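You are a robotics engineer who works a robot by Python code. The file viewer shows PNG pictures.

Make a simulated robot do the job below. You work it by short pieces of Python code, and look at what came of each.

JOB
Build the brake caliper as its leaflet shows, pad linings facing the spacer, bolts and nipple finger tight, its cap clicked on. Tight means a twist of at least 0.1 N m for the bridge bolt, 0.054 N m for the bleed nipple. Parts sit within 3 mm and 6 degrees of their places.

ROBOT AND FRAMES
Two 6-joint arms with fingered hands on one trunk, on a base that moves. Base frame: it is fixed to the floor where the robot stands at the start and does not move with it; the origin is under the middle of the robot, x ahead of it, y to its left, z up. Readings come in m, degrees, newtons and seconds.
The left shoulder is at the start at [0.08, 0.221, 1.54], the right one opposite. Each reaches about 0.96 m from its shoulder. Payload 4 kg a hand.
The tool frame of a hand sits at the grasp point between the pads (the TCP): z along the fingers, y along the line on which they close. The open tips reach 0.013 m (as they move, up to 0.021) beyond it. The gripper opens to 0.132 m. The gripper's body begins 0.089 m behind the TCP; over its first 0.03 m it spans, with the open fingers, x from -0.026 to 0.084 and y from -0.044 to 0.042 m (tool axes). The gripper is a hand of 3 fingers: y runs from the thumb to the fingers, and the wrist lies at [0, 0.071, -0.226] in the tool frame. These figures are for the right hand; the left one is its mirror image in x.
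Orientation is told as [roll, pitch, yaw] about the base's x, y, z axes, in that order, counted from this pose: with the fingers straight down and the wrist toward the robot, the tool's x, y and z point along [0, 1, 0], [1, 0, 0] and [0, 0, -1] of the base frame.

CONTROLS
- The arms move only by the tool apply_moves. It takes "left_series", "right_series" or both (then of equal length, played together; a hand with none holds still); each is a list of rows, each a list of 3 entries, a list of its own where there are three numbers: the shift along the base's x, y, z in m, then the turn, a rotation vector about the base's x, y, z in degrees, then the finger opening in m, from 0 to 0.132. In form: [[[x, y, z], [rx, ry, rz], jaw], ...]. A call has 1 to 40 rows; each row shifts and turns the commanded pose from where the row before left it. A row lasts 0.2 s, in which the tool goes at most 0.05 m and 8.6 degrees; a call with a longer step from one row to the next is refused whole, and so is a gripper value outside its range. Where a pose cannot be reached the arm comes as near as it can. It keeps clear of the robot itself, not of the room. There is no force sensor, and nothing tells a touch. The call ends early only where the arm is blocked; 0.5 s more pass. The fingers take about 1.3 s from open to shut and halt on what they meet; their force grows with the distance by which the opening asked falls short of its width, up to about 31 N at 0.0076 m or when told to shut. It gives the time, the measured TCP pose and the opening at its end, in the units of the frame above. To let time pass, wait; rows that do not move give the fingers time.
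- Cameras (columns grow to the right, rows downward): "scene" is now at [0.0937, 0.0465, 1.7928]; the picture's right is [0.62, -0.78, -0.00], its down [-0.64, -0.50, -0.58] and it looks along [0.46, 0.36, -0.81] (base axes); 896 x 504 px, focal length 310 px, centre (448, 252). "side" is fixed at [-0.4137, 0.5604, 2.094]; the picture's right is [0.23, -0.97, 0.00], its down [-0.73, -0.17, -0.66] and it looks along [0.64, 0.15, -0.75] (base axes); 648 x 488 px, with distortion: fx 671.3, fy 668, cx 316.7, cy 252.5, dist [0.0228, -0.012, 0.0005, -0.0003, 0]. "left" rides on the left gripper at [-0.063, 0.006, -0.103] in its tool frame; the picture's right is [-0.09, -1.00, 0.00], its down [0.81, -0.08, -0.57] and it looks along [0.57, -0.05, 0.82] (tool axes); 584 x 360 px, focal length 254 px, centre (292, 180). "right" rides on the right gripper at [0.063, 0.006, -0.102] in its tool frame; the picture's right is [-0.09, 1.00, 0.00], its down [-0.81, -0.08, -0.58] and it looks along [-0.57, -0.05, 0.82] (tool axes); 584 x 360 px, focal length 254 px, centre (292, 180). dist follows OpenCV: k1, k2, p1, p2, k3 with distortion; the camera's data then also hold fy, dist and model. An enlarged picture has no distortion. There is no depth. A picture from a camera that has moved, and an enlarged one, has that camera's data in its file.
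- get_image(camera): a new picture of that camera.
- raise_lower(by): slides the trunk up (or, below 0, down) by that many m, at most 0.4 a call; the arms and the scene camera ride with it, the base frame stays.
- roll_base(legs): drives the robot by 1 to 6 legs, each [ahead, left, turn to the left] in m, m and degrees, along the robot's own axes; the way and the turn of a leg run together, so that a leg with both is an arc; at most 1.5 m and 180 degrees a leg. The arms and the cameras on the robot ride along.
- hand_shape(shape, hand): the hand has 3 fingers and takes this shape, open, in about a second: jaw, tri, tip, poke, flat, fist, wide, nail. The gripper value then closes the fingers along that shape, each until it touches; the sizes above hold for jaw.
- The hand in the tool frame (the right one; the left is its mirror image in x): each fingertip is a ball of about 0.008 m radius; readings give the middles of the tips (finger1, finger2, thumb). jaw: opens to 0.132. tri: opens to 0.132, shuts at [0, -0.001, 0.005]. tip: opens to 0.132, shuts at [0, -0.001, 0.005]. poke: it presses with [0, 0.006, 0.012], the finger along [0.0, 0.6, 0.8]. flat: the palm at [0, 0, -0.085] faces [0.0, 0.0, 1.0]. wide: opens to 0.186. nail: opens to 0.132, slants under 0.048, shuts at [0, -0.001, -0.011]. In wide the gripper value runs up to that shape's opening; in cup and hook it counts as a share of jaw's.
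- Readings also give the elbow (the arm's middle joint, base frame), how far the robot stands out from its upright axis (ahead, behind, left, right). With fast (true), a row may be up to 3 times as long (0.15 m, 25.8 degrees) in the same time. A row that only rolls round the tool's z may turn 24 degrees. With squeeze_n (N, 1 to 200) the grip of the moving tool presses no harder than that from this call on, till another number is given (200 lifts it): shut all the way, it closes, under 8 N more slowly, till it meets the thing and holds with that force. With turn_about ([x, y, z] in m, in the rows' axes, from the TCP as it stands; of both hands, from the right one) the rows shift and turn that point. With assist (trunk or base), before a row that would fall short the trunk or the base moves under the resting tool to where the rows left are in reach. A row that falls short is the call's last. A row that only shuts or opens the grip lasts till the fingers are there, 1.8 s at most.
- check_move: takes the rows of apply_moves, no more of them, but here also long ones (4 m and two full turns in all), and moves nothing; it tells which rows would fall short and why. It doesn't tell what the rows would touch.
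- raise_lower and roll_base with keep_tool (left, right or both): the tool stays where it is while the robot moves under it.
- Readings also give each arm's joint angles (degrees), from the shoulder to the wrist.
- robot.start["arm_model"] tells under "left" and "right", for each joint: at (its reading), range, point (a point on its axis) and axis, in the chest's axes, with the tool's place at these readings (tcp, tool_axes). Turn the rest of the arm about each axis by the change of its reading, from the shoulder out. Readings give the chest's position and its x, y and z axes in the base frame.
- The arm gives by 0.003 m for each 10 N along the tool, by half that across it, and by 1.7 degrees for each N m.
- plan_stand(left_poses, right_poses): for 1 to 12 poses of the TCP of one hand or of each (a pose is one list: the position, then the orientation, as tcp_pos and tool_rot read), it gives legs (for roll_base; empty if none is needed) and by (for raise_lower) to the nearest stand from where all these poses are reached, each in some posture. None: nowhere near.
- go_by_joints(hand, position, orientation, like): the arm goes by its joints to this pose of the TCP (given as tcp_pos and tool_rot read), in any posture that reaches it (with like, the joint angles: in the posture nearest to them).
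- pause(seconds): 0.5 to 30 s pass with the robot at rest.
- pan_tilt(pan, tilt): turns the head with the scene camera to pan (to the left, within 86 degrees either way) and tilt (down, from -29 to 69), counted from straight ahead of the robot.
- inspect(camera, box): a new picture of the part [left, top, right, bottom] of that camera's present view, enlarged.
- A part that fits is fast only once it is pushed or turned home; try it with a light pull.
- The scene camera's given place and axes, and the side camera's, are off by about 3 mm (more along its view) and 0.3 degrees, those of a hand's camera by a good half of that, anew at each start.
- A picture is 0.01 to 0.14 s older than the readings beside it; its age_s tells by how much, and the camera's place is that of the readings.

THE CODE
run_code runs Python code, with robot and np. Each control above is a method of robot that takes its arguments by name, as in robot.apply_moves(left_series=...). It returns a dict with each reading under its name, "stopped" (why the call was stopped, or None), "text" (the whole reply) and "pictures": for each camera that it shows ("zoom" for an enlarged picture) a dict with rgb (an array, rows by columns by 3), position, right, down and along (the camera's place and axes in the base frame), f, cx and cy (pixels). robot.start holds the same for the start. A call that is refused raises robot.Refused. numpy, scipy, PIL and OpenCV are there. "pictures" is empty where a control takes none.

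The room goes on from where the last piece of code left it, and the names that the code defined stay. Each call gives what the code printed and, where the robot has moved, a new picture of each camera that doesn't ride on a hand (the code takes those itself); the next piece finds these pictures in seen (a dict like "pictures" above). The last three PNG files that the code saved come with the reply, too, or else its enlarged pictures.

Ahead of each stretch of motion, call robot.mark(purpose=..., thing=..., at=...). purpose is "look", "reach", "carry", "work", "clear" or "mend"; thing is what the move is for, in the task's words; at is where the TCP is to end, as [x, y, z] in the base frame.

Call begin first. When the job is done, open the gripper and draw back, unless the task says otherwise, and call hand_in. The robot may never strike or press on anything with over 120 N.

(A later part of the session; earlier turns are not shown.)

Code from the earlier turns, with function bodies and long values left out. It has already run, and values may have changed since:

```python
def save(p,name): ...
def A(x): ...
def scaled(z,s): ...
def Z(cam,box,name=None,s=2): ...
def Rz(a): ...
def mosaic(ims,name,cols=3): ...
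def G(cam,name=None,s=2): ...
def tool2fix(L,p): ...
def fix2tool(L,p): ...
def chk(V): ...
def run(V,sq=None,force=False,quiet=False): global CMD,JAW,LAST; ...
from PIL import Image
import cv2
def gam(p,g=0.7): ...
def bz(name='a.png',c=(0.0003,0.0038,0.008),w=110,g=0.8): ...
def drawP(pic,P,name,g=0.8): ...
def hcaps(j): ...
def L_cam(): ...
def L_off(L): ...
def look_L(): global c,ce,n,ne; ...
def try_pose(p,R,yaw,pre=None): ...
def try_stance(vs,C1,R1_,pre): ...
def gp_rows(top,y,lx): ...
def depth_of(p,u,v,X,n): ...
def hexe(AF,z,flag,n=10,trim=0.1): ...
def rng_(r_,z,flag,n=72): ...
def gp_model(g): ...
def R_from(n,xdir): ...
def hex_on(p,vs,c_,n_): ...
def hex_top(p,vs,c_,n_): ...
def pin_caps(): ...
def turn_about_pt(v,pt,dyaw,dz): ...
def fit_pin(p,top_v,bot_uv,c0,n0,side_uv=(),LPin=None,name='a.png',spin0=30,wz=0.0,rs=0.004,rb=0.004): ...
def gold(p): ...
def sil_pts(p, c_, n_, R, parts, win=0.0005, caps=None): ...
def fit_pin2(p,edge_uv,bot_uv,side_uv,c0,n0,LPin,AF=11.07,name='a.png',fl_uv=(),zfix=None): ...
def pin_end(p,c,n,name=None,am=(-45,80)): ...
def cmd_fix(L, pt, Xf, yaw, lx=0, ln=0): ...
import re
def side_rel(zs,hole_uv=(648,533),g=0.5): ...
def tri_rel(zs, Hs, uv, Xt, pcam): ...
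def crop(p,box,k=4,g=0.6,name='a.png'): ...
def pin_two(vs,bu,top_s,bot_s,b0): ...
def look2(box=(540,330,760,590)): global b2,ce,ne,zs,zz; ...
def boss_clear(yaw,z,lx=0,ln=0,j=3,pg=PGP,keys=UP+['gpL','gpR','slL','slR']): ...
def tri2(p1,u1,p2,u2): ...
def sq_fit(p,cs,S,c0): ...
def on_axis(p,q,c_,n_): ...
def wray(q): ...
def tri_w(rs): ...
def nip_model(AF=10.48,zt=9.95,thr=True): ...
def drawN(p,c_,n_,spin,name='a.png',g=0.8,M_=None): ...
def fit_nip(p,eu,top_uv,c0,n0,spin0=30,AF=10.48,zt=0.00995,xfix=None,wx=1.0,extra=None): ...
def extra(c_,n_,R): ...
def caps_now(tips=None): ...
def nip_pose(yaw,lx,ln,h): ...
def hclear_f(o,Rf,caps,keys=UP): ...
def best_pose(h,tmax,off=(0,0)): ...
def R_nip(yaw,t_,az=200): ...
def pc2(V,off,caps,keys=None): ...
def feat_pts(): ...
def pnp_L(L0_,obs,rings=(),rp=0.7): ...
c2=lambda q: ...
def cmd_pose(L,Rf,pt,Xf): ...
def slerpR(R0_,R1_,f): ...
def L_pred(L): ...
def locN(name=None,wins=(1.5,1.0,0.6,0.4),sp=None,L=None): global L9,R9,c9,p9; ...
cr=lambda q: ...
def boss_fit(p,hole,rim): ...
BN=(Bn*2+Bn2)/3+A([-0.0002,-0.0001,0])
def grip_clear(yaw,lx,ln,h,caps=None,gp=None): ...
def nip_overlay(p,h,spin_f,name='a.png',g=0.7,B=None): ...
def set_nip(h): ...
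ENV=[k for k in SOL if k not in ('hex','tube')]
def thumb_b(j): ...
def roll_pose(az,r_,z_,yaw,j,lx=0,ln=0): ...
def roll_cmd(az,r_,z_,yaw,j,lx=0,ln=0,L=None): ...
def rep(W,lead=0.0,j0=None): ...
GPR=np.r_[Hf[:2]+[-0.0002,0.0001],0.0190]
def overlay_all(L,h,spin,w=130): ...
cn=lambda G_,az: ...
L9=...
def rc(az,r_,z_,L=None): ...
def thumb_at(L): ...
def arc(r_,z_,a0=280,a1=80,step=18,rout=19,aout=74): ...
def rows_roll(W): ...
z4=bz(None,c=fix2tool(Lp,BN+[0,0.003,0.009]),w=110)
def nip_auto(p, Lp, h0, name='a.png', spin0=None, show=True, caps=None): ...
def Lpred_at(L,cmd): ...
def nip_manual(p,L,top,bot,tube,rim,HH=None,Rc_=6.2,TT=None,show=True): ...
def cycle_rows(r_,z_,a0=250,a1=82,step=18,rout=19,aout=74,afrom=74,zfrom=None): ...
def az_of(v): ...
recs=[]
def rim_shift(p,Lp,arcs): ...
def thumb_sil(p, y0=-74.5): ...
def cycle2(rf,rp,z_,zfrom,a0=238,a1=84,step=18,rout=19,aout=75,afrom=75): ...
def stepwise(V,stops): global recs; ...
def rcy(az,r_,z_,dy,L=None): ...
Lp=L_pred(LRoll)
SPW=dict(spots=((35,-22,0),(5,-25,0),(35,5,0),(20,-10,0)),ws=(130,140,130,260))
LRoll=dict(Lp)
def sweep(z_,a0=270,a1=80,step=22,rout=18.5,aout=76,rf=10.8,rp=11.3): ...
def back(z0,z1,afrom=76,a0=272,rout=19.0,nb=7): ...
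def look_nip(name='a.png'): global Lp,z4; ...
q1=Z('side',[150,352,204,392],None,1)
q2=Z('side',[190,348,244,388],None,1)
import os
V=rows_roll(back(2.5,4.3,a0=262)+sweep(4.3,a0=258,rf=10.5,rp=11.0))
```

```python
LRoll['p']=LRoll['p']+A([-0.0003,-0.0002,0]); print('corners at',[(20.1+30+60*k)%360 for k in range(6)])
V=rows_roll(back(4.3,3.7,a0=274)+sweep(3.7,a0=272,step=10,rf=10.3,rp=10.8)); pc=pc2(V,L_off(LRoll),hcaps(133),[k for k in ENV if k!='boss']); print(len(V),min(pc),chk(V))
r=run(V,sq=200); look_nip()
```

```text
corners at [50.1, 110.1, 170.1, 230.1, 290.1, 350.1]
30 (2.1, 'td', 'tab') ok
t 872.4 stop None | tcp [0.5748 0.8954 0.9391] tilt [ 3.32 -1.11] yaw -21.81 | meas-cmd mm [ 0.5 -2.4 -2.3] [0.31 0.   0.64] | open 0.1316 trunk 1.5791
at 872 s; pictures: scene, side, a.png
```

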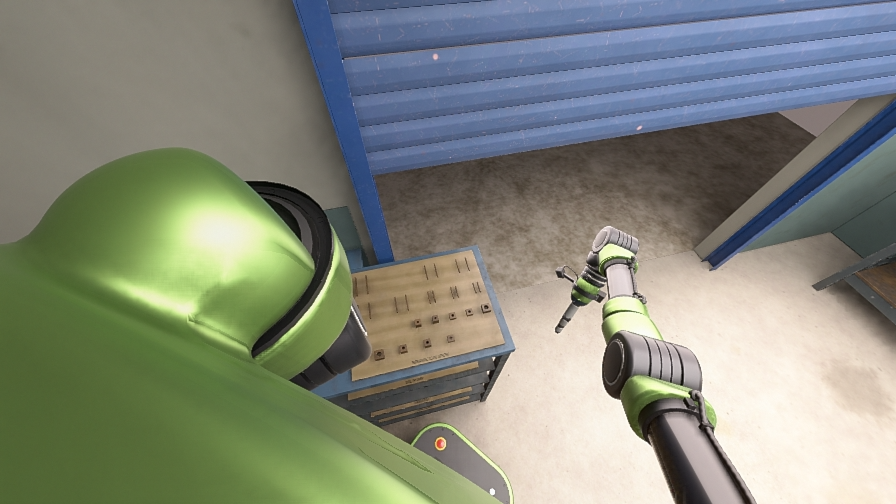

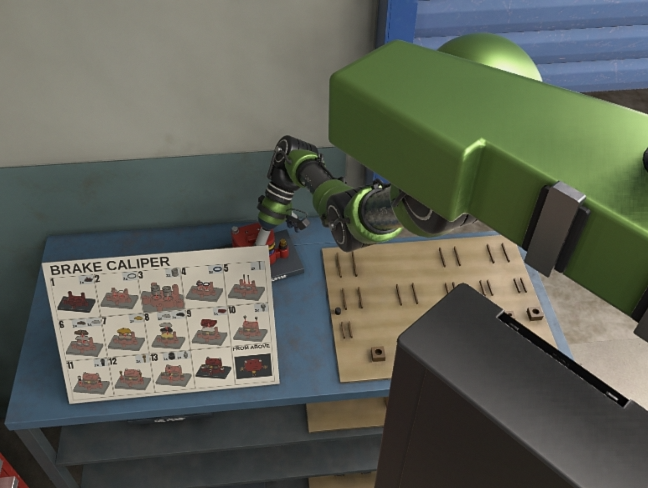

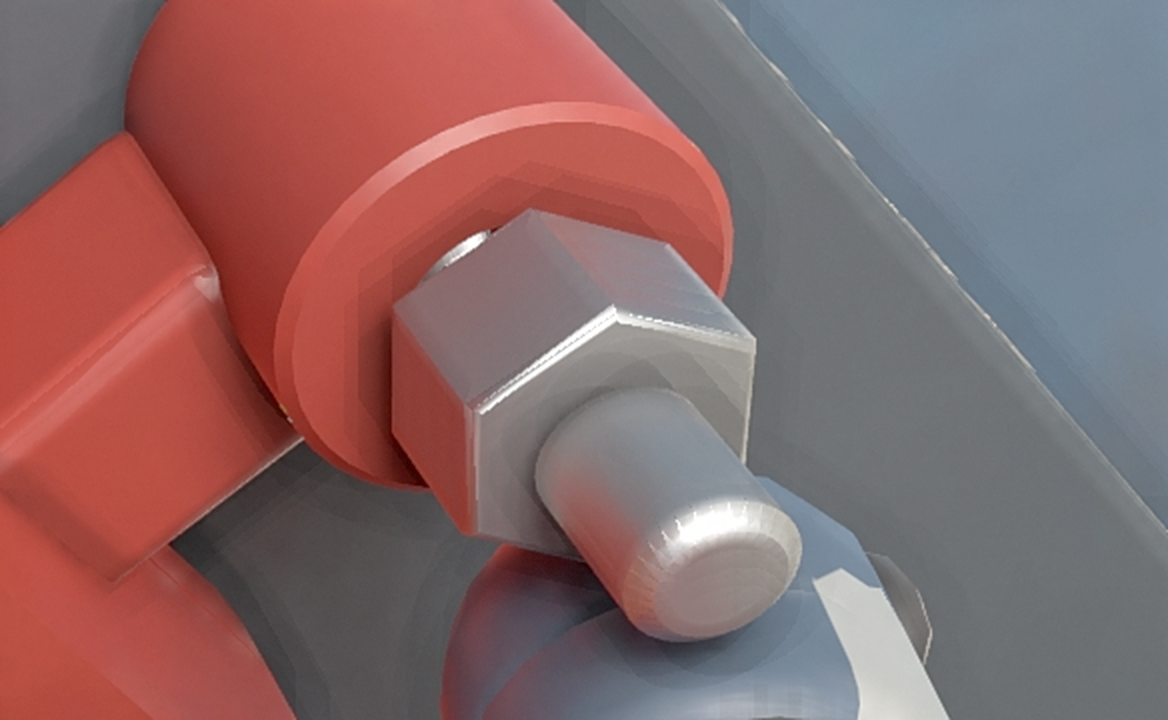

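```python
x8=nip_manual(z4,Lp,[(474,409),(614,310),(755,342),(473,534)],[(393,305),(532,209),(668,245),(393,433)],(722,585),[(294,345),(322,263),(392,186),(482,137),(572,121),(660,137),(714,196)])
```

```text
off [1.09 0.5 ] h 10.81 spin 26.2 hexH 8.51 tube 10.15 rms 0.08
at 872 s; pictures: none, as the robot has not moved
```

```python
zprev_=3.7
for z_ in (3.1,2.6):
    V=rows_roll(back(zprev_,z_,a0=274)+sweep(z_,a0=272,step=10,rf=10.3,rp=10.8)); zprev_=z_
    r=run(V,sq=200); look_nip('a.png' if z_<3 else 'b.png')
    if z_>3: zA,LA=z4,Lp
```

```text
t 879.0 stop None | tcp [0.576  0.897  0.9365] tilt [ 3.32 -1.11] yaw -21.81 | meas-cmd mm [ 1.7 -0.8 -4.3] [0.31 0.   0.64] | open 0.132 trunk 1.5791
t 885.7 stop None | tcp [0.5758 0.8983 0.9356] tilt [ 3.29 -1.21] yaw -21.8 | meas-cmd mm [ 1.5  0.5 -4.7] [ 0.27 -0.09  0.64] | open 0.1319 trunk 1.5791
at 886 s; pictures: scene, side, b.png, a.png
```

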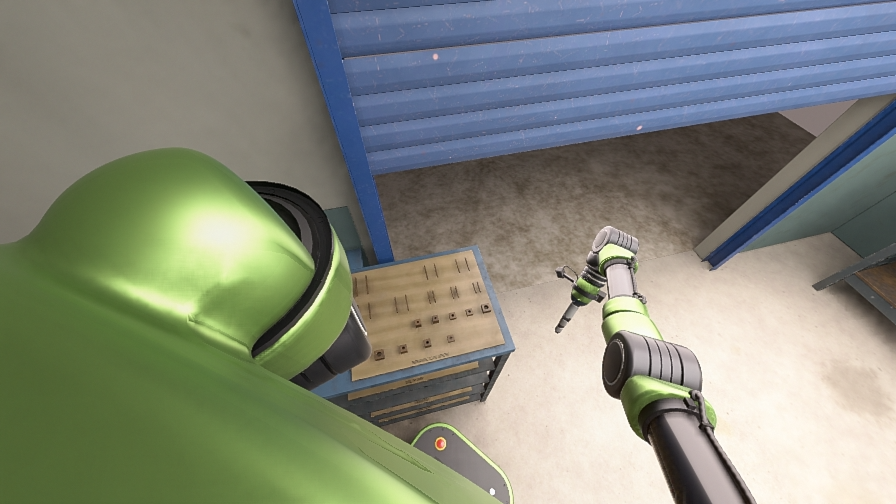

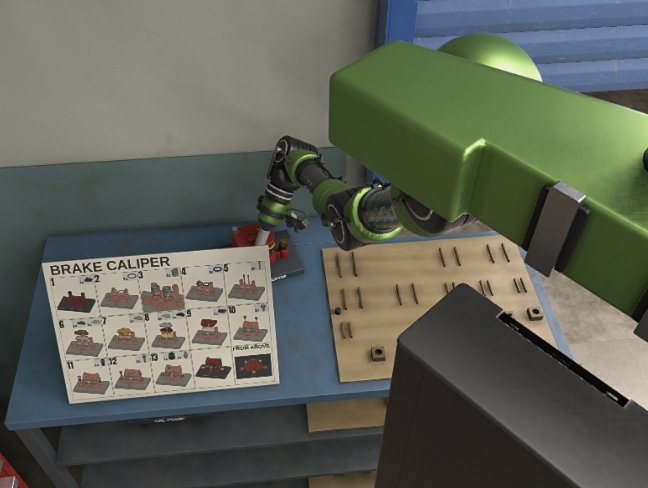

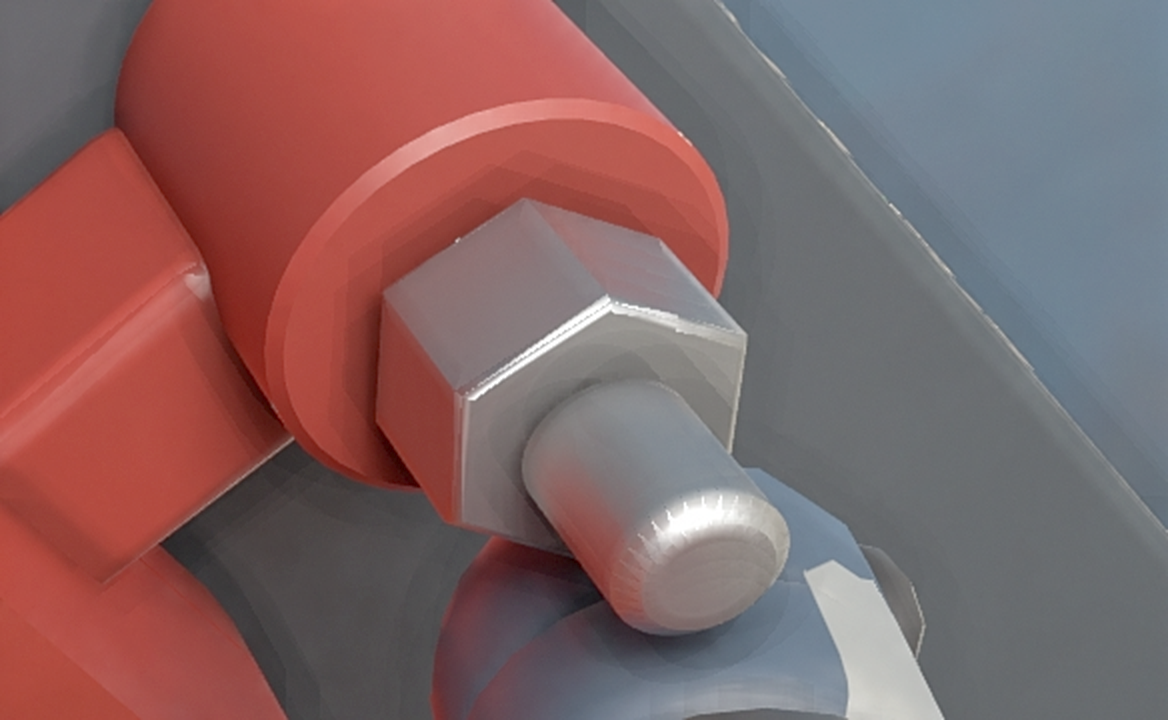

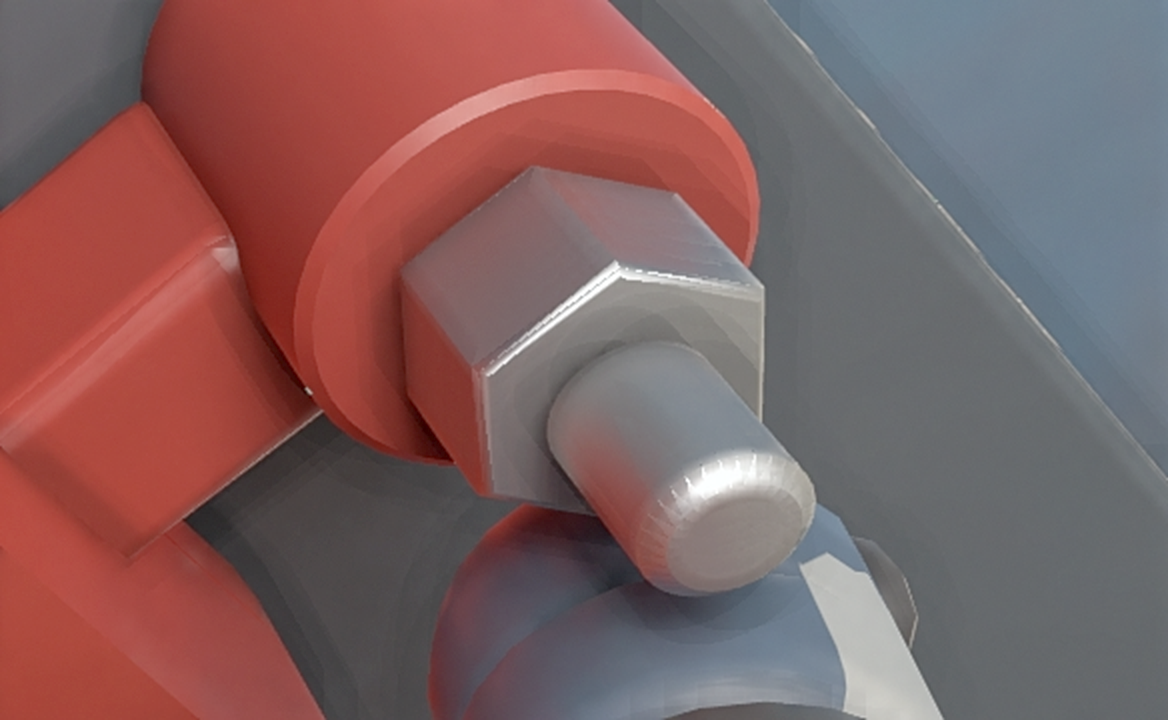

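```python
x9=nip_manual(zA,LA,[(461,395),(608,299),(746,335),(456,524)],[(385,293),(526,198),(661,239),(377,422)],(710,578),[(284,345),(312,263),(383,184),(474,134),(566,118),(654,134),(709,194)])
x10=nip_manual(z4,Lp,[(480,373),(617,265),(764,288),(488,495)],[(402,270),(535,166),(676,193),(408,398)],(735,539),[(313,320),(341,237),(412,157),(503,106),(594,89),(684,106),(740,166)])
```

```text
off [1.36 0.02] h 10.16 spin 24.0 hexH 8.42 tube 10.22 rms 0.07
off [-0.06 -0.3 ] h 9.45 spin 29.9 hexH 8.40 tube 10.18 rms 0.07
at 886 s; pictures: none, as the robot has not moved
```

```python
z_=2.3; V=rows_roll(back(zprev_,z_,a0=274)+sweep(z_,a0=272,step=10,rf=10.3,rp=10.8)); zprev_=z_
r=run(V,sq=200); look_nip()
```

```text
t 892.3 stop None | tcp [0.5763 0.8974 0.9354] tilt [ 3.28 -1.22] yaw -22.1 | meas-cmd mm [ 2.  -0.4 -4.6] [ 0.26 -0.11  0.34] | open 0.132 trunk 1.5782
at 892 s; pictures: scene, side, a.png
```

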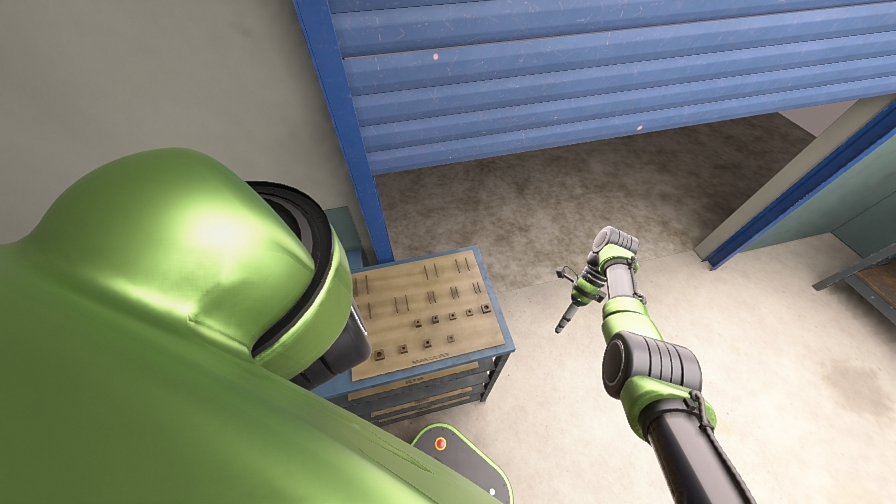

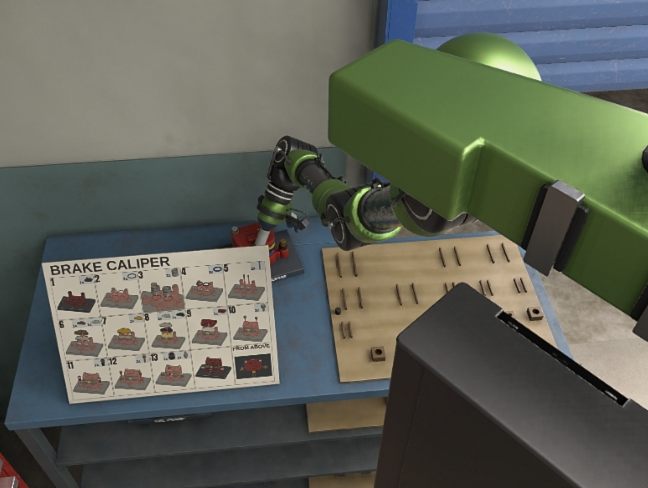

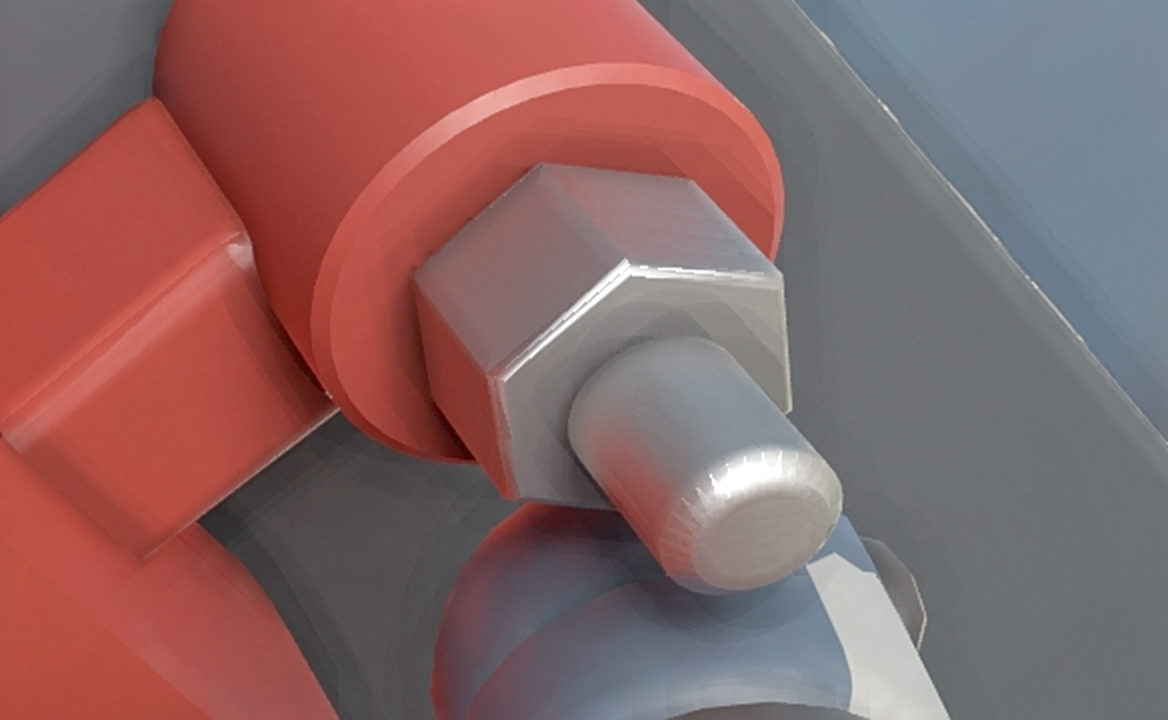

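```python
x11=nip_manual(z4,Lp,[(497,378),(626,263),(781,276),(791,410),(513,498)],[(415,272),(541,165),(691,180)],(762,537),[(330,315),(360,232),(432,151),(524,100),(616,83),(707,100),(764,160)])
```

```text
off [-0.89  0.54] h 9.37 spin 34.0 hexH 8.46 tube 10.29 rms 0.08
at 892 s; pictures: none, as the robot has not moved
```

```python
Lg=dict(Lp); Lg['p']=Lp['p']-A([x11[0],x11[1],0])/1000
G('left','b.png'); zg_=bz(None,c=fix2tool(Lg,GPR-[0,0,0.006]),w=100); hx=hexe(11.07,0,0)[:,:3]@Rz(30).T/1000; drawP(zg_,np.array([fix2tool(Lg,X) for X in GPR+hx]),'c.png',0.7)
locN('a.png',sp=SPW,L=Lg,wins=(1.5,1.0,0.6,0.4)); print('thumb',thumb_at(L9),thumb_at(Lg))
```

```text
part at [ 23.23 -37.98 -37.44] a [0.8192 0.5716 0.0479] up [ 0.0605 -0.0031 -0.9982] n 313 inl 238 med 0.066 g [18.8  24.15  1.88  9.97  4.45  3.53 12.  ]
tool [  4.58 -42.92   6.3    2.13  -2.75 -55.15] vs pred [-0.1   0.23 -0.32]
thumb (np.float64(18.31), np.float64(73.7), np.float64(2.51)) (np.float64(18.22), np.float64(72.9), np.float64(2.3))
at 892 s; pictures: b.png, c.png, a.png
```

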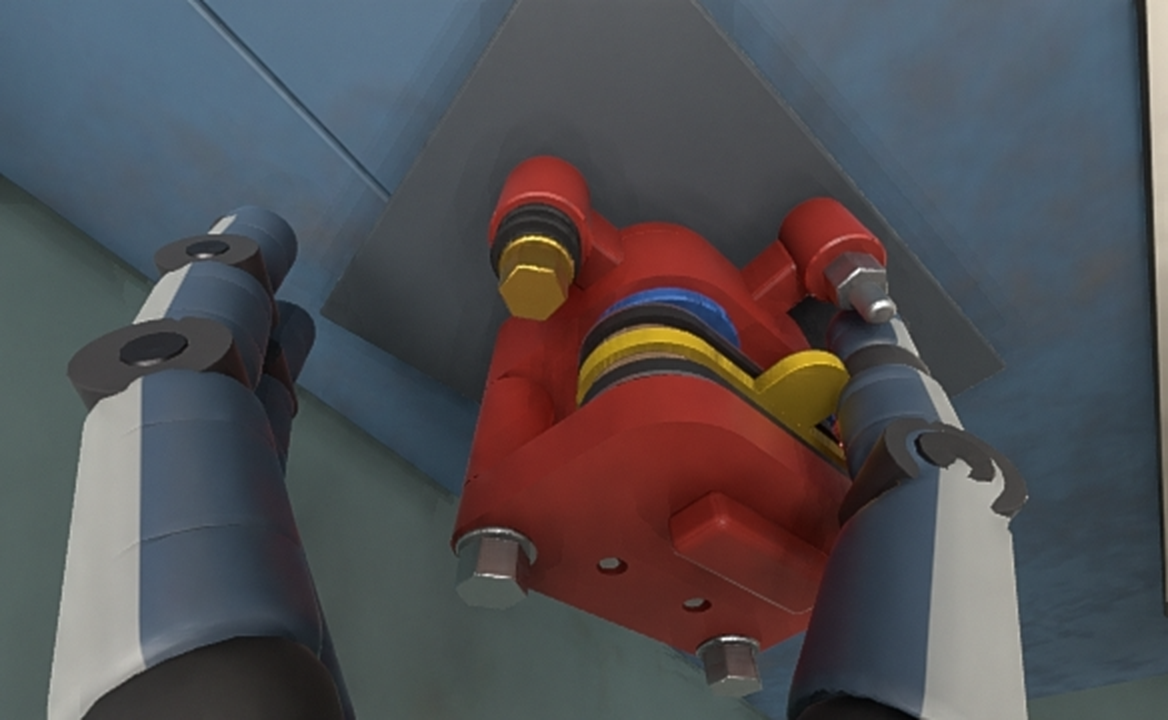

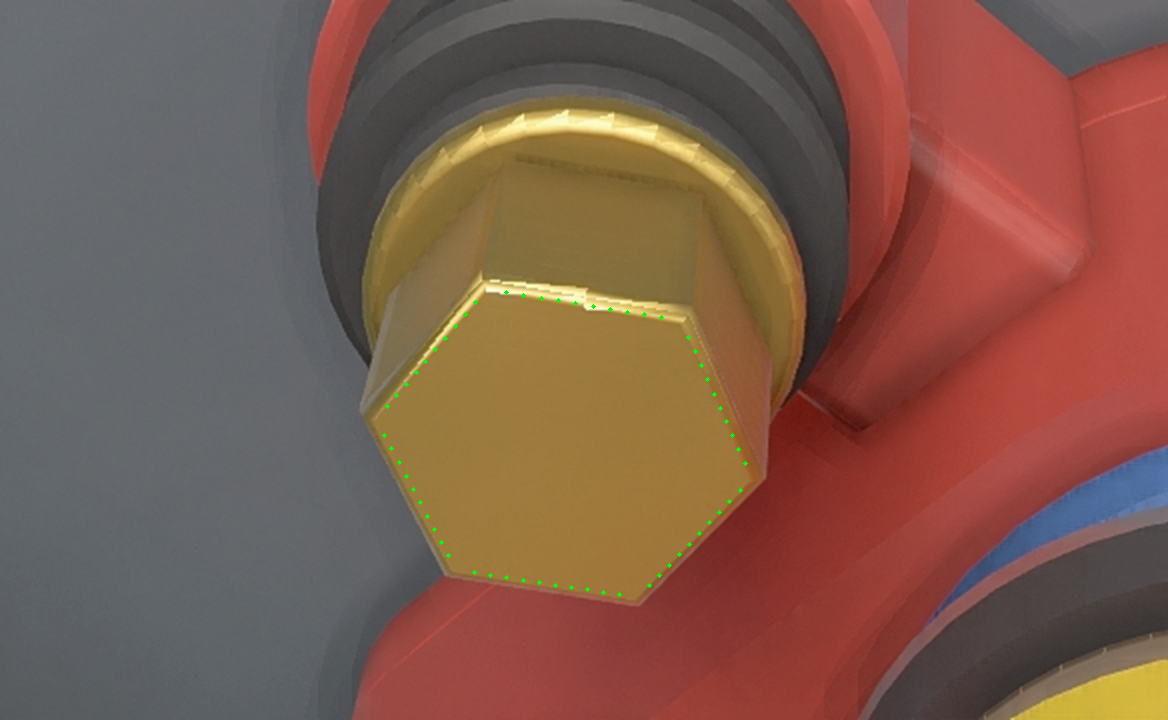

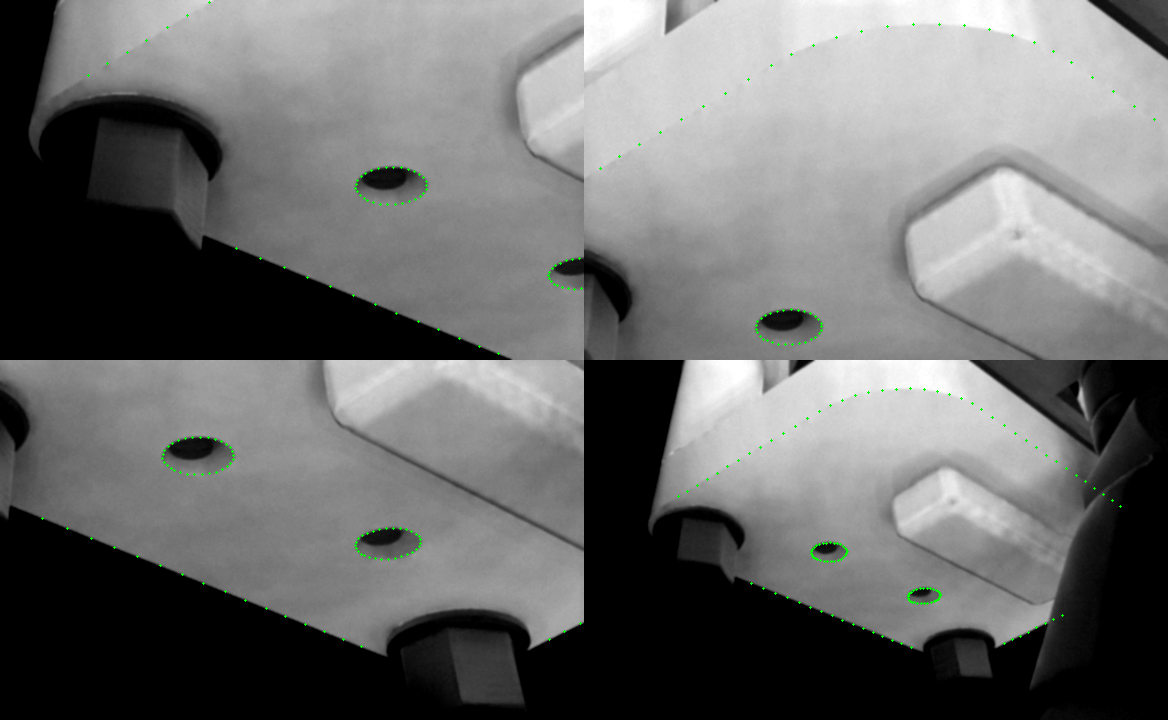

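```python
LRoll['p']=LRoll['p']+A([0.0003,0,0]); print('corners at',[(34+30+60*k)%360 for k in range(6)])
z_=2.9; V=rows_roll(back(zprev_,z_,a0=272)+sweep(z_,a0=268,step=11,rf=10.3,rp=10.8)); zprev_=z_; print([az_of(v)[0] for v in V],chk(V))
stepwise(V,(14,16,18,20,22,len(V))); look_nip()
```

```text
corners at [64, 124, 184, 244, 304, 4]
[97, 128, 161, 193, 226, 257, 272, 268, 258, 248, 237, 227, 216, 206, 195, 185, 174, 164, 153, 143, 132, 122, 111, 101, 90, 80, 76, 76] ok
((206, np.float64(10.3)), [-0.0003, -0.0798, 0.0013]) [ 1.4 -0.  -4.9]
((185, np.float64(10.3)), [0.0001, -0.0746, 0.0045]) [-0.2 -2.5 -3.6]
((164, np.float64(10.5)), [0.0003, -0.0741, 0.0052]) [ 0.7 -3.1 -3.8]
((143, np.float64(10.8)), [0.0003, -0.0765, 0.004]) [-0.5 -3.2 -3.3]
((122, np.float64(10.8)), [0.0002, -0.0753, 0.0028]) [-0.2 -2.8 -4.6]
((76, np.float64(18.5)), [0.0, -0.0708, 0.006]) [ 1.6 -2.1 -4.9]
at 902 s; pictures: scene, side, b.png, a.png
```

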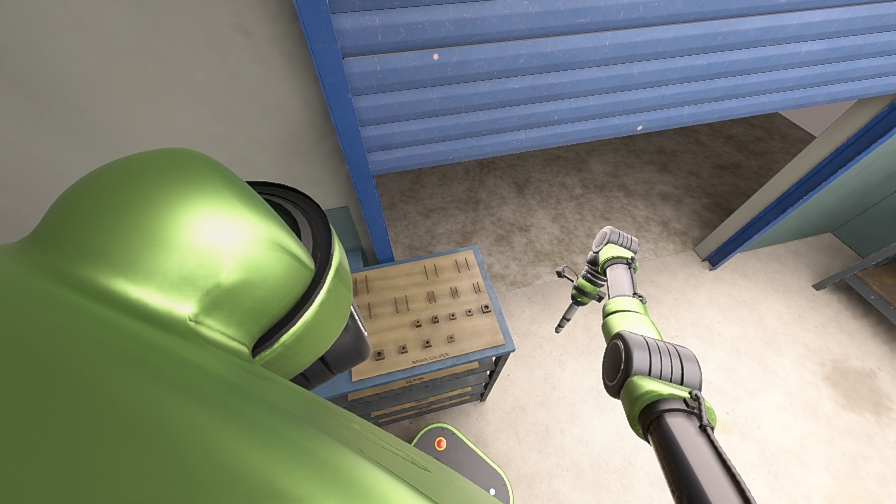

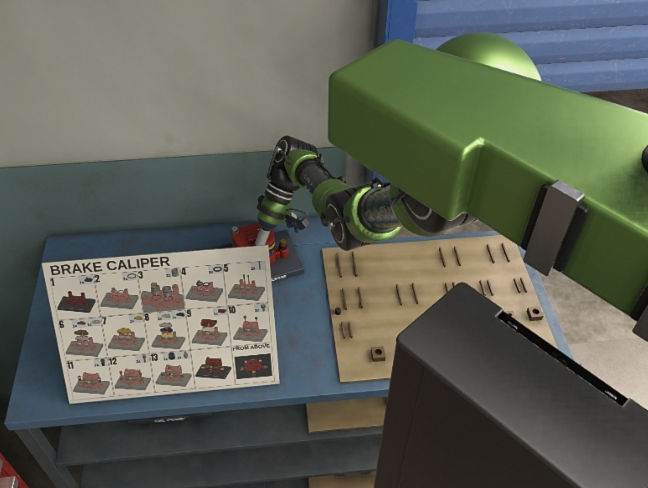

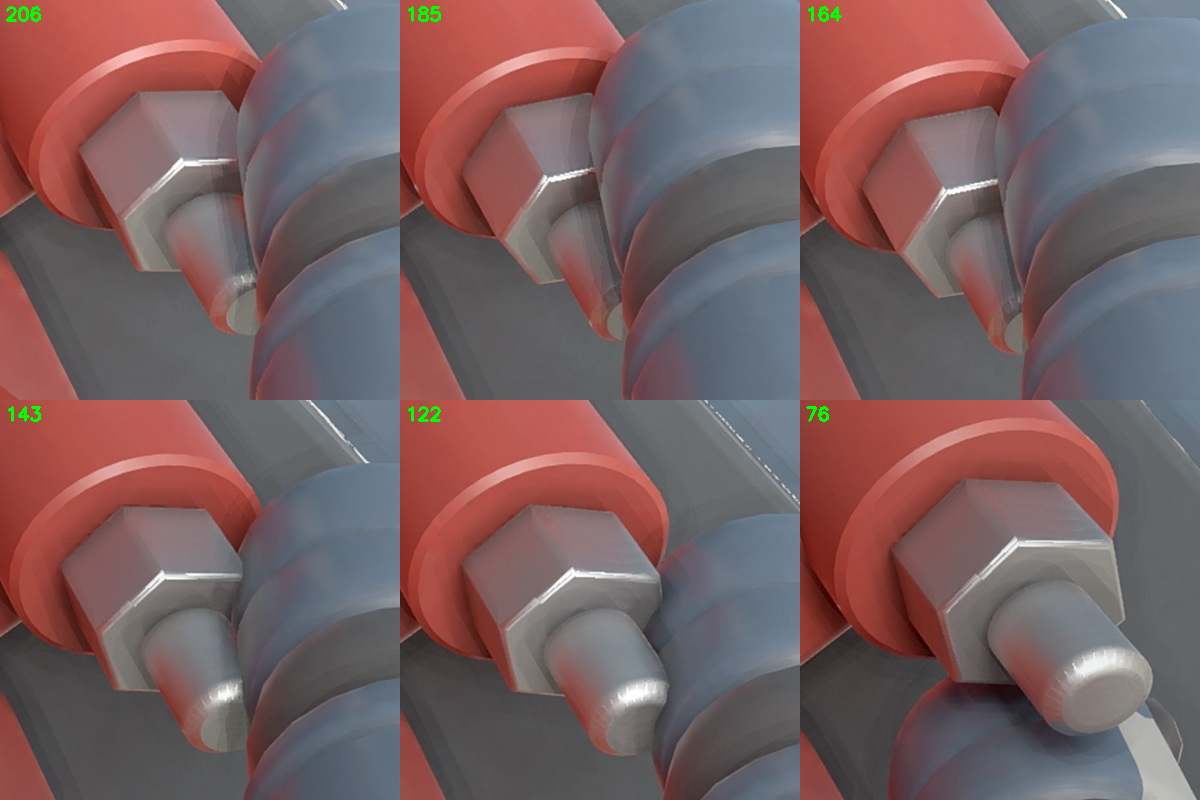

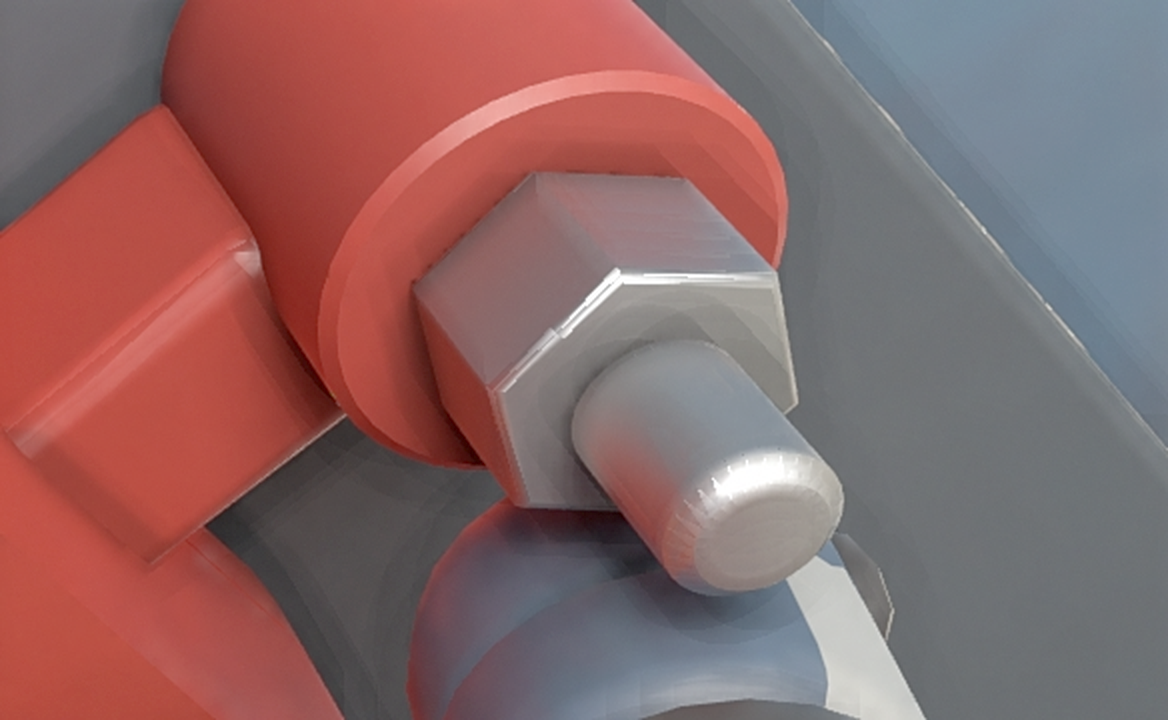

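```python
x12=nip_manual(z4,Lp,[(497,392),(618,272),(776,274),(797,404),(526,506)],[(415,286),(537,174),(685,178)],(763,538),[(338,322),(368,239),(440,158),(532,107),(622,91),(713,107),(770,167)])
for z_,Lp_,az_,tip,_ in recs[:5]:
    L_,b_=rim_shift(z_,Lp_,(255,345)); ty=thumb_sil(z_); X=tool2fix(L_,A([-0.5,ty[0],4])/1000)-BN
    print(az_,'hand off',np.round([-b_[1],-b_[2]],2),'thumb y',np.round(ty,2),'true r %.1f az %.0f'%(np.hypot(*X[:2])*1000,np.degrees(np.arctan2(X[1],X[0]))%360))
```

```text
off [-0.75  0.82] h 9.28 spin 38.3 hexH 8.61 tube 10.25 rms 0.09
(206, np.float64(10.3)) hand off [-0.4   0.85] thumb y [-75.62   1.    10.  ] true r 10.7 az 195
(185, np.float64(10.3)) hand off [-1.4  0.9] thumb y [-74.13   7.    12.  ] true r 11.5 az 181
(164, np.float64(10.5)) hand off [-2.15 -0.05] thumb y [-72.08   8.    18.  ] true r 10.9 az 175
(143, np.float64(10.8)) hand off [-1.95  0.4 ] thumb y [-74.08  10.    19.  ] true r 12.2 az 147
(122, np.float64(10.8)) hand off [-1.85  0.05] thumb y [-75.5   4.   19. ] true r 12.9 az 129
at 902 s; pictures: none, as the robot has not moved
```

```python
z_=1.9
W=back(zprev_,z_,a0=208,nb=5)+[(207,14.5,z_),(204,11.5,z_)]+[(a,9.2,z_) for a in np.arange(196,79,-8.3)]+[(78,14.0,z_),(76,18.5,z_)]; zprev_=z_
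V=rows_roll(W); pc=pc2(V,L_off(LRoll),hcaps(133),[k for k in ENV if k!='boss']); print([az_of(v)[0] for v in V],chk(V),[p_[0] for p_ in pc][-6:])
stepwise(V,(11,13,15,17,19,len(V))); look_nip()
```

```text
[98, 129, 159, 190, 208, 207, 204, 196, 188, 179, 171, 163, 154, 146, 138, 130, 121, 113, 105, 96, 88, 80, 78, 76] ok [5.0, 3.9, 2.7, 1.4, 2.6, 4.3]
((171, np.float64(9.2)), [0.0004, -0.073, 0.0044]) [-0.3 -4.8 -4. ]
((154, np.float64(9.2)), [0.0003, -0.0809, 0.0021]) [ 2.4 -1.4 -4.1]
((138, np.float64(9.2)), [0.0002, -0.0761, 0.0046]) [-0.7 -0.1 -4.1]
((121, np.float64(9.2)), [0.0003, -0.0753, 0.004]) [-3.3 -1.3 -5. ]
((105, np.float64(9.2)), [-0.0003, -0.077, 0.0041]) [-1.4  0.3 -2.7]
((76, np.float64(18.5)), [-0.0001, -0.0707, 0.0062]) [-0.7 -2.1 -4. ]
at 910 s; pictures: scene, side, b.png, a.png
```

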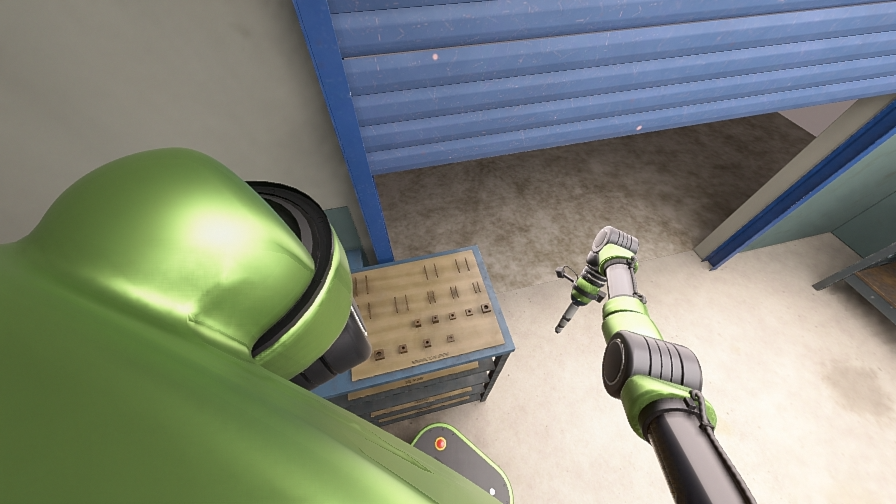

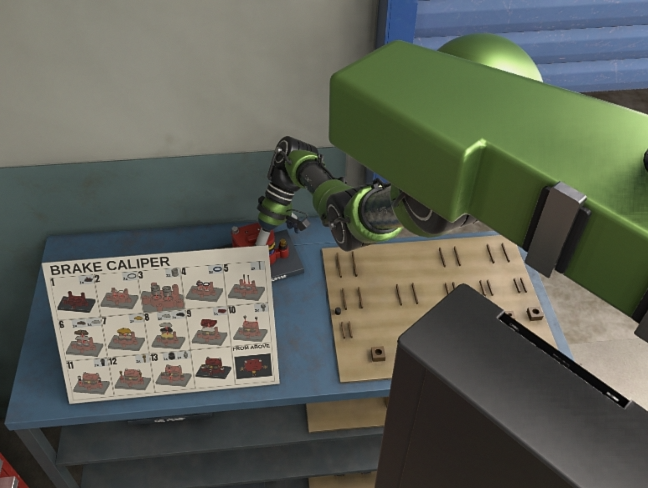

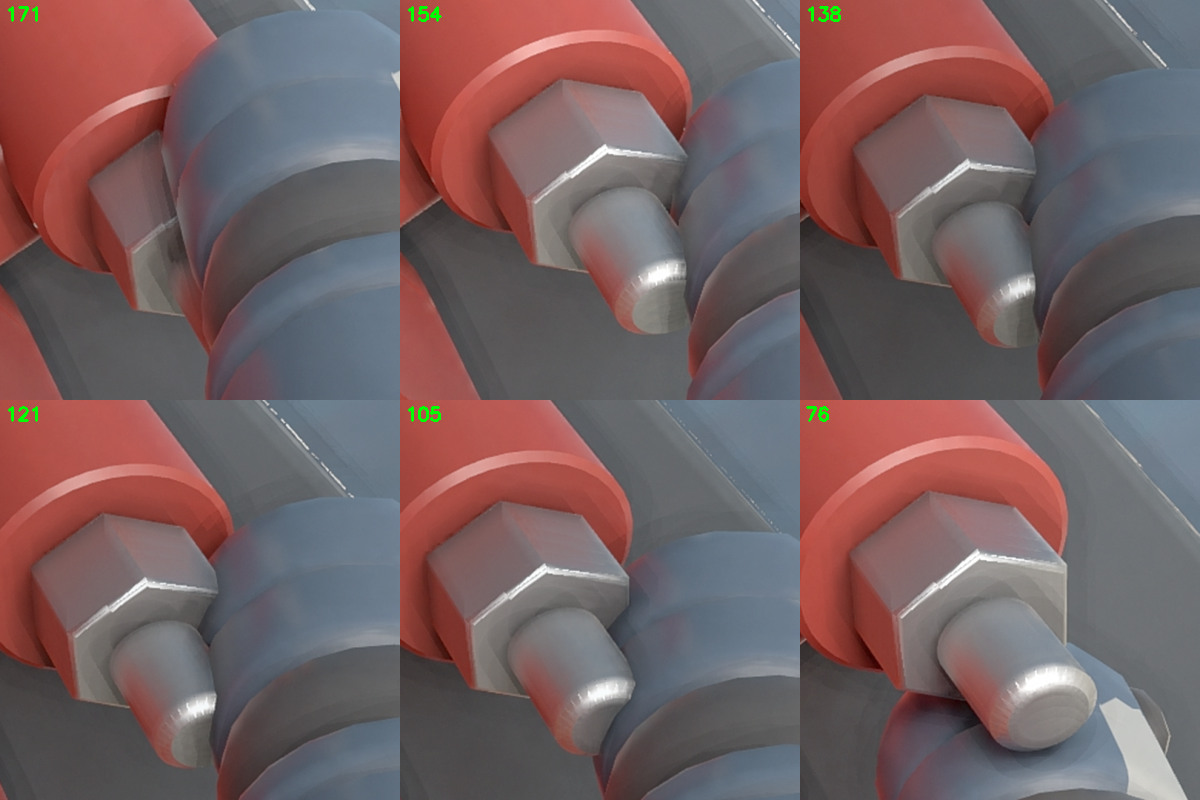

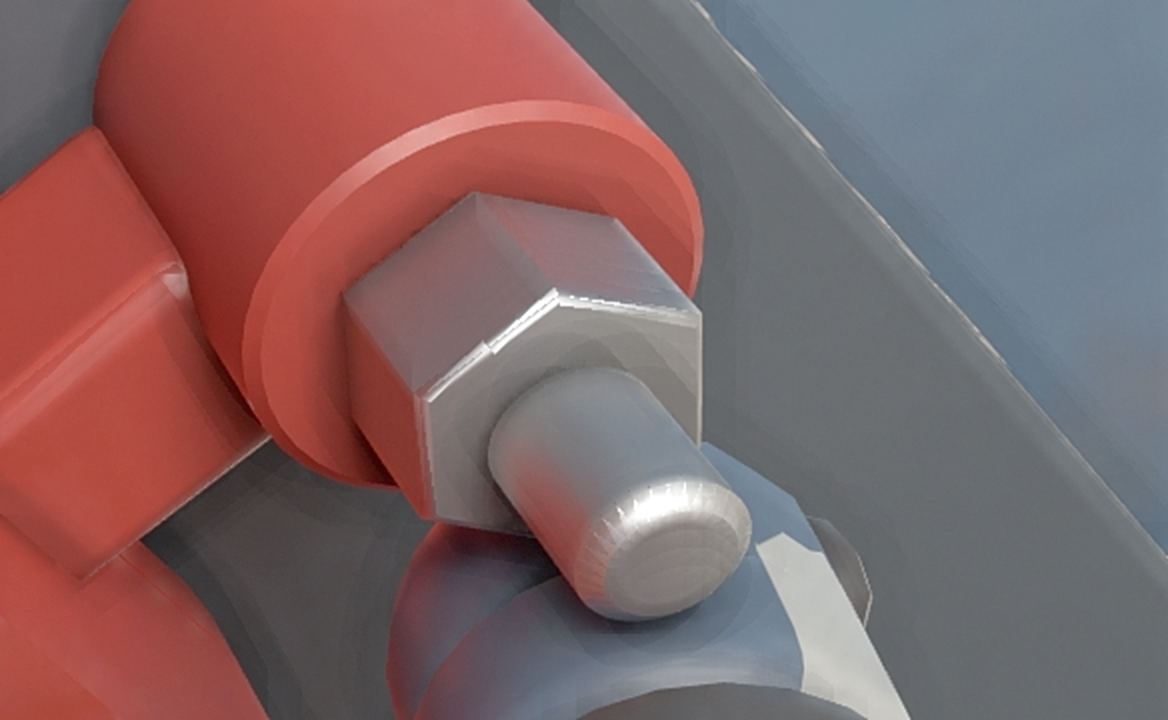

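```python
x13=nip_manual(z4,Lp,[(423,401),(556,293),(701,315),(702,447),(430,519)],[(343,297),(475,193),(615,217)],(670,563),[(262,345),(290,263),(360,184),(450,135),(542,119),(630,135),(685,194)])
for z_,Lp_,az_,tip,_ in recs[:5]:
    L_,b_=rim_shift(z_,Lp_,(255,345)); ty=thumb_sil(z_); X=tool2fix(L_,A([-0.5,ty[0],4])/1000)-BN
    print(az_,'hand off',np.round([-b_[1],-b_[2]],2),'thumb y',np.round(ty,2),'true r %.1f az %.0f'%(np.hypot(*X[:2])*1000,np.degrees(np.arctan2(X[1],X[0]))%360))
crop(z4,(300,130,720,480),k=3,g=0.9,name='a.png')
```

```text
off [ 2.09 -0.54] h 9.11 spin 30.3 hexH 8.46 tube 9.99 rms 0.09
(171, np.float64(9.2)) hand off [-2.4 -3. ] thumb y [-71.7  12.   15. ] true r 10.6 az 201
(154, np.float64(9.2)) hand off [0.2 0.4] thumb y [-74.56   2.    19.  ] true r 9.3 az 152
(138, np.float64(9.2)) hand off [-2.25  1.1 ] thumb y [-75.65  10.    19.  ] true r 12.7 az 140
(121, np.float64(9.2)) hand off [-4.    0.75] thumb y [-74.55  11.    19.  ] true r 12.3 az 136
(105, np.float64(9.2)) hand off [-3.45  2.  ] thumb y [-75.8   4.   19. ] true r 13.6 az 119
at 910 s; pictures: a.png
```

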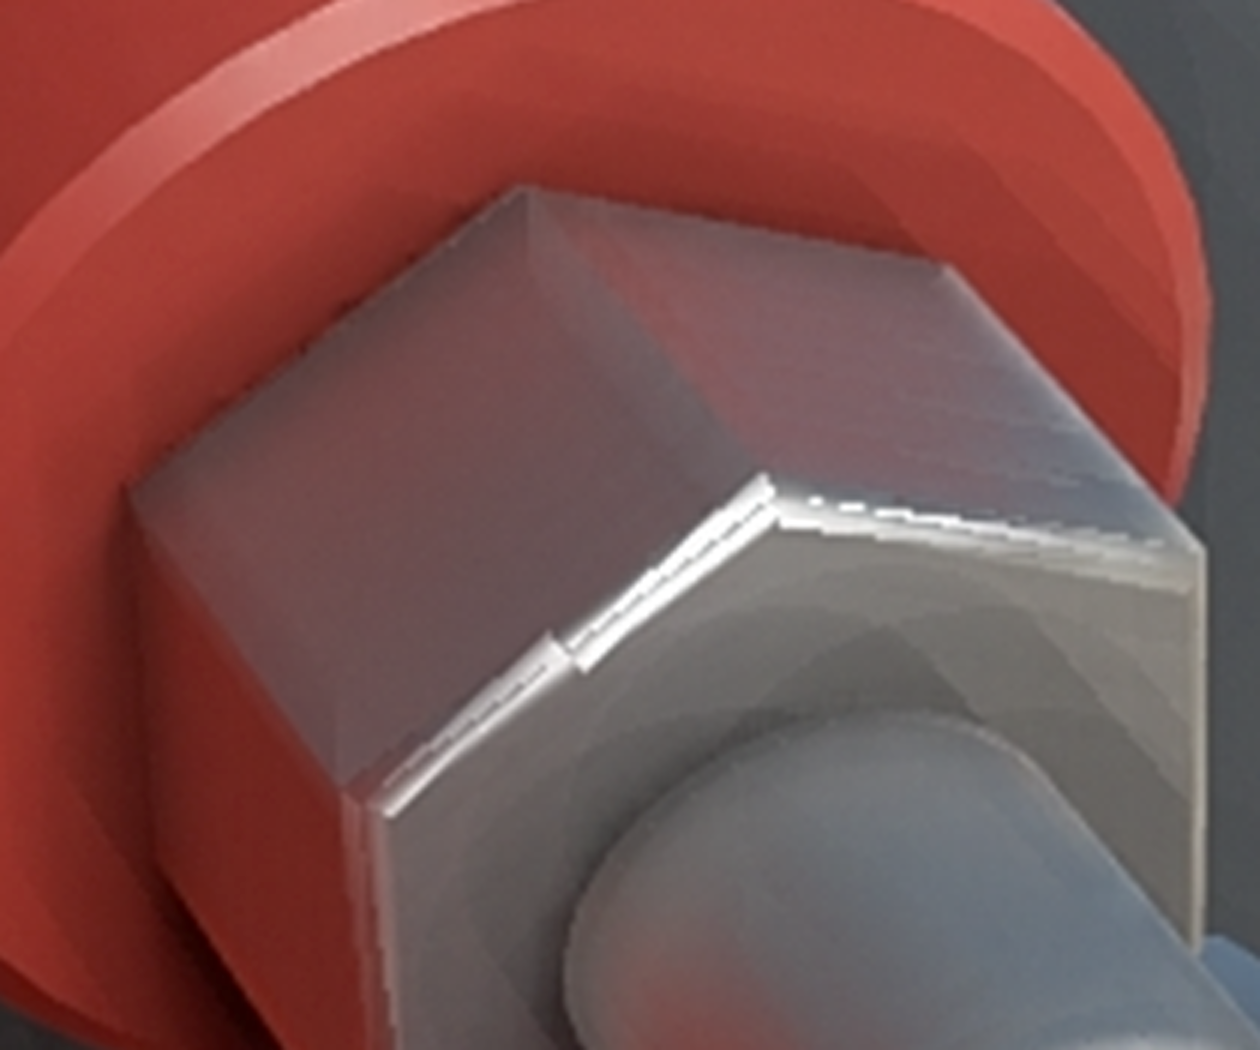

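```python
import glob
fs_=sorted(glob.glob('pics/*zoom*'),key=os.path.getmtime)[-40:]; print([os.path.basename(f) for f in fs_])
ims=[]
for f in fs_:
    if f.endswith('.png'):
        im=np.array(Image.open(f).convert('RGB')); im=cv2.resize(im,(234,144)); cv2.putText(im,os.path.basename(f)[:4],(2,14),0,0.5,(0,255,0),1); ims.append(im)
mosaic(ims,'a.png',cols=5)
```

```text
['3688_zoom.json', '1700_zoom.json', '3853_zoom.json', '2464_zoom.png', '432_zoom.png', '4001_zoom.png', '1146_zoom.json', '2011_zoom.json', '1472_zoom.png', '2346_zoom.json', '2723_zoom.png', '2755_zoom.png', '1615_zoom.png', '955_zoom.json', '2353_zoom.json', '1409_zoom.json', '3872_zoom.json', '294_zoom.png', '3781_zoom.png', '2713_zoom.json', '1570_zoom.png', '1544_zoom.json', '3075_zoom.json', '3049_zoom.png', '1659_zoom.json', '149_zoom.png', '1612_zoom.json', '2547_zoom.png', '131_zoom.json', '1218_zoom.json', '2727_zoom.png', '935_zoom.json', '542_zoom.png', '2645_zoom.png', '2327_zoom.png', '1166_zoom.png', '2462_zoom.png', '2714_zoom.png', '1631_zoom.json', '564_zoom.json']
at 910 s; pictures: a.png
```

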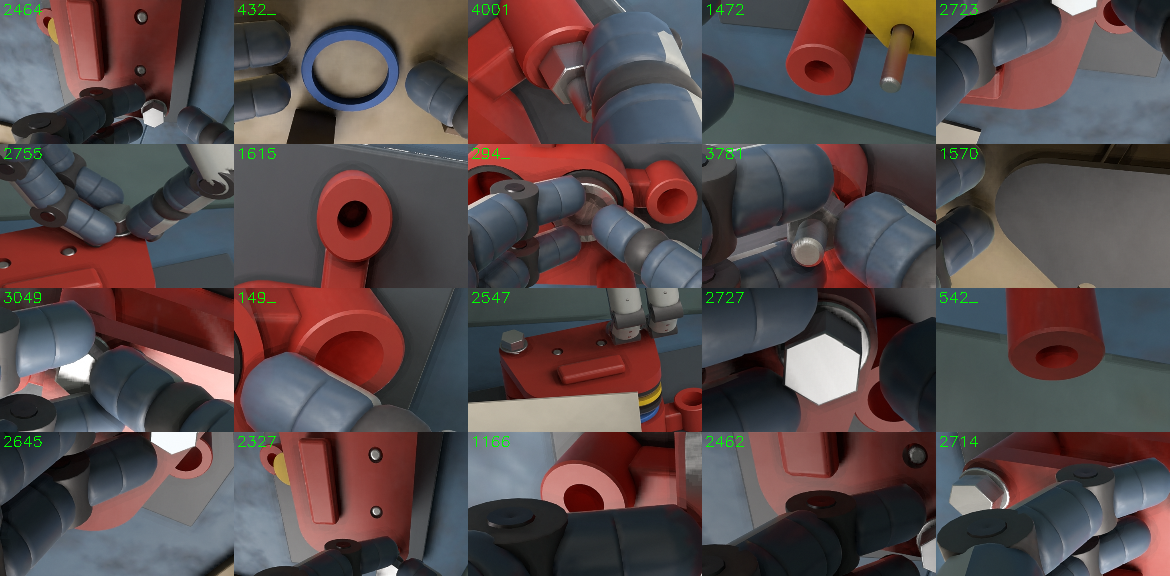

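```python
fs_=sorted(glob.glob('pics/*zoom.png'),key=lambda f:int(os.path.basename(f).split('_')[0]))[-30:]
ims=[]
for f in fs_:
    im=np.array(Image.open(f).convert('RGB')); im=cv2.resize(im,(234,144)); cv2.putText(im,os.path.basename(f)[:4],(2,14),0,0.5,(0,255,0),1); ims.append(im)
mosaic(ims,'a.png',cols=5)
```

```text
at 910 s; pictures: a.png
```

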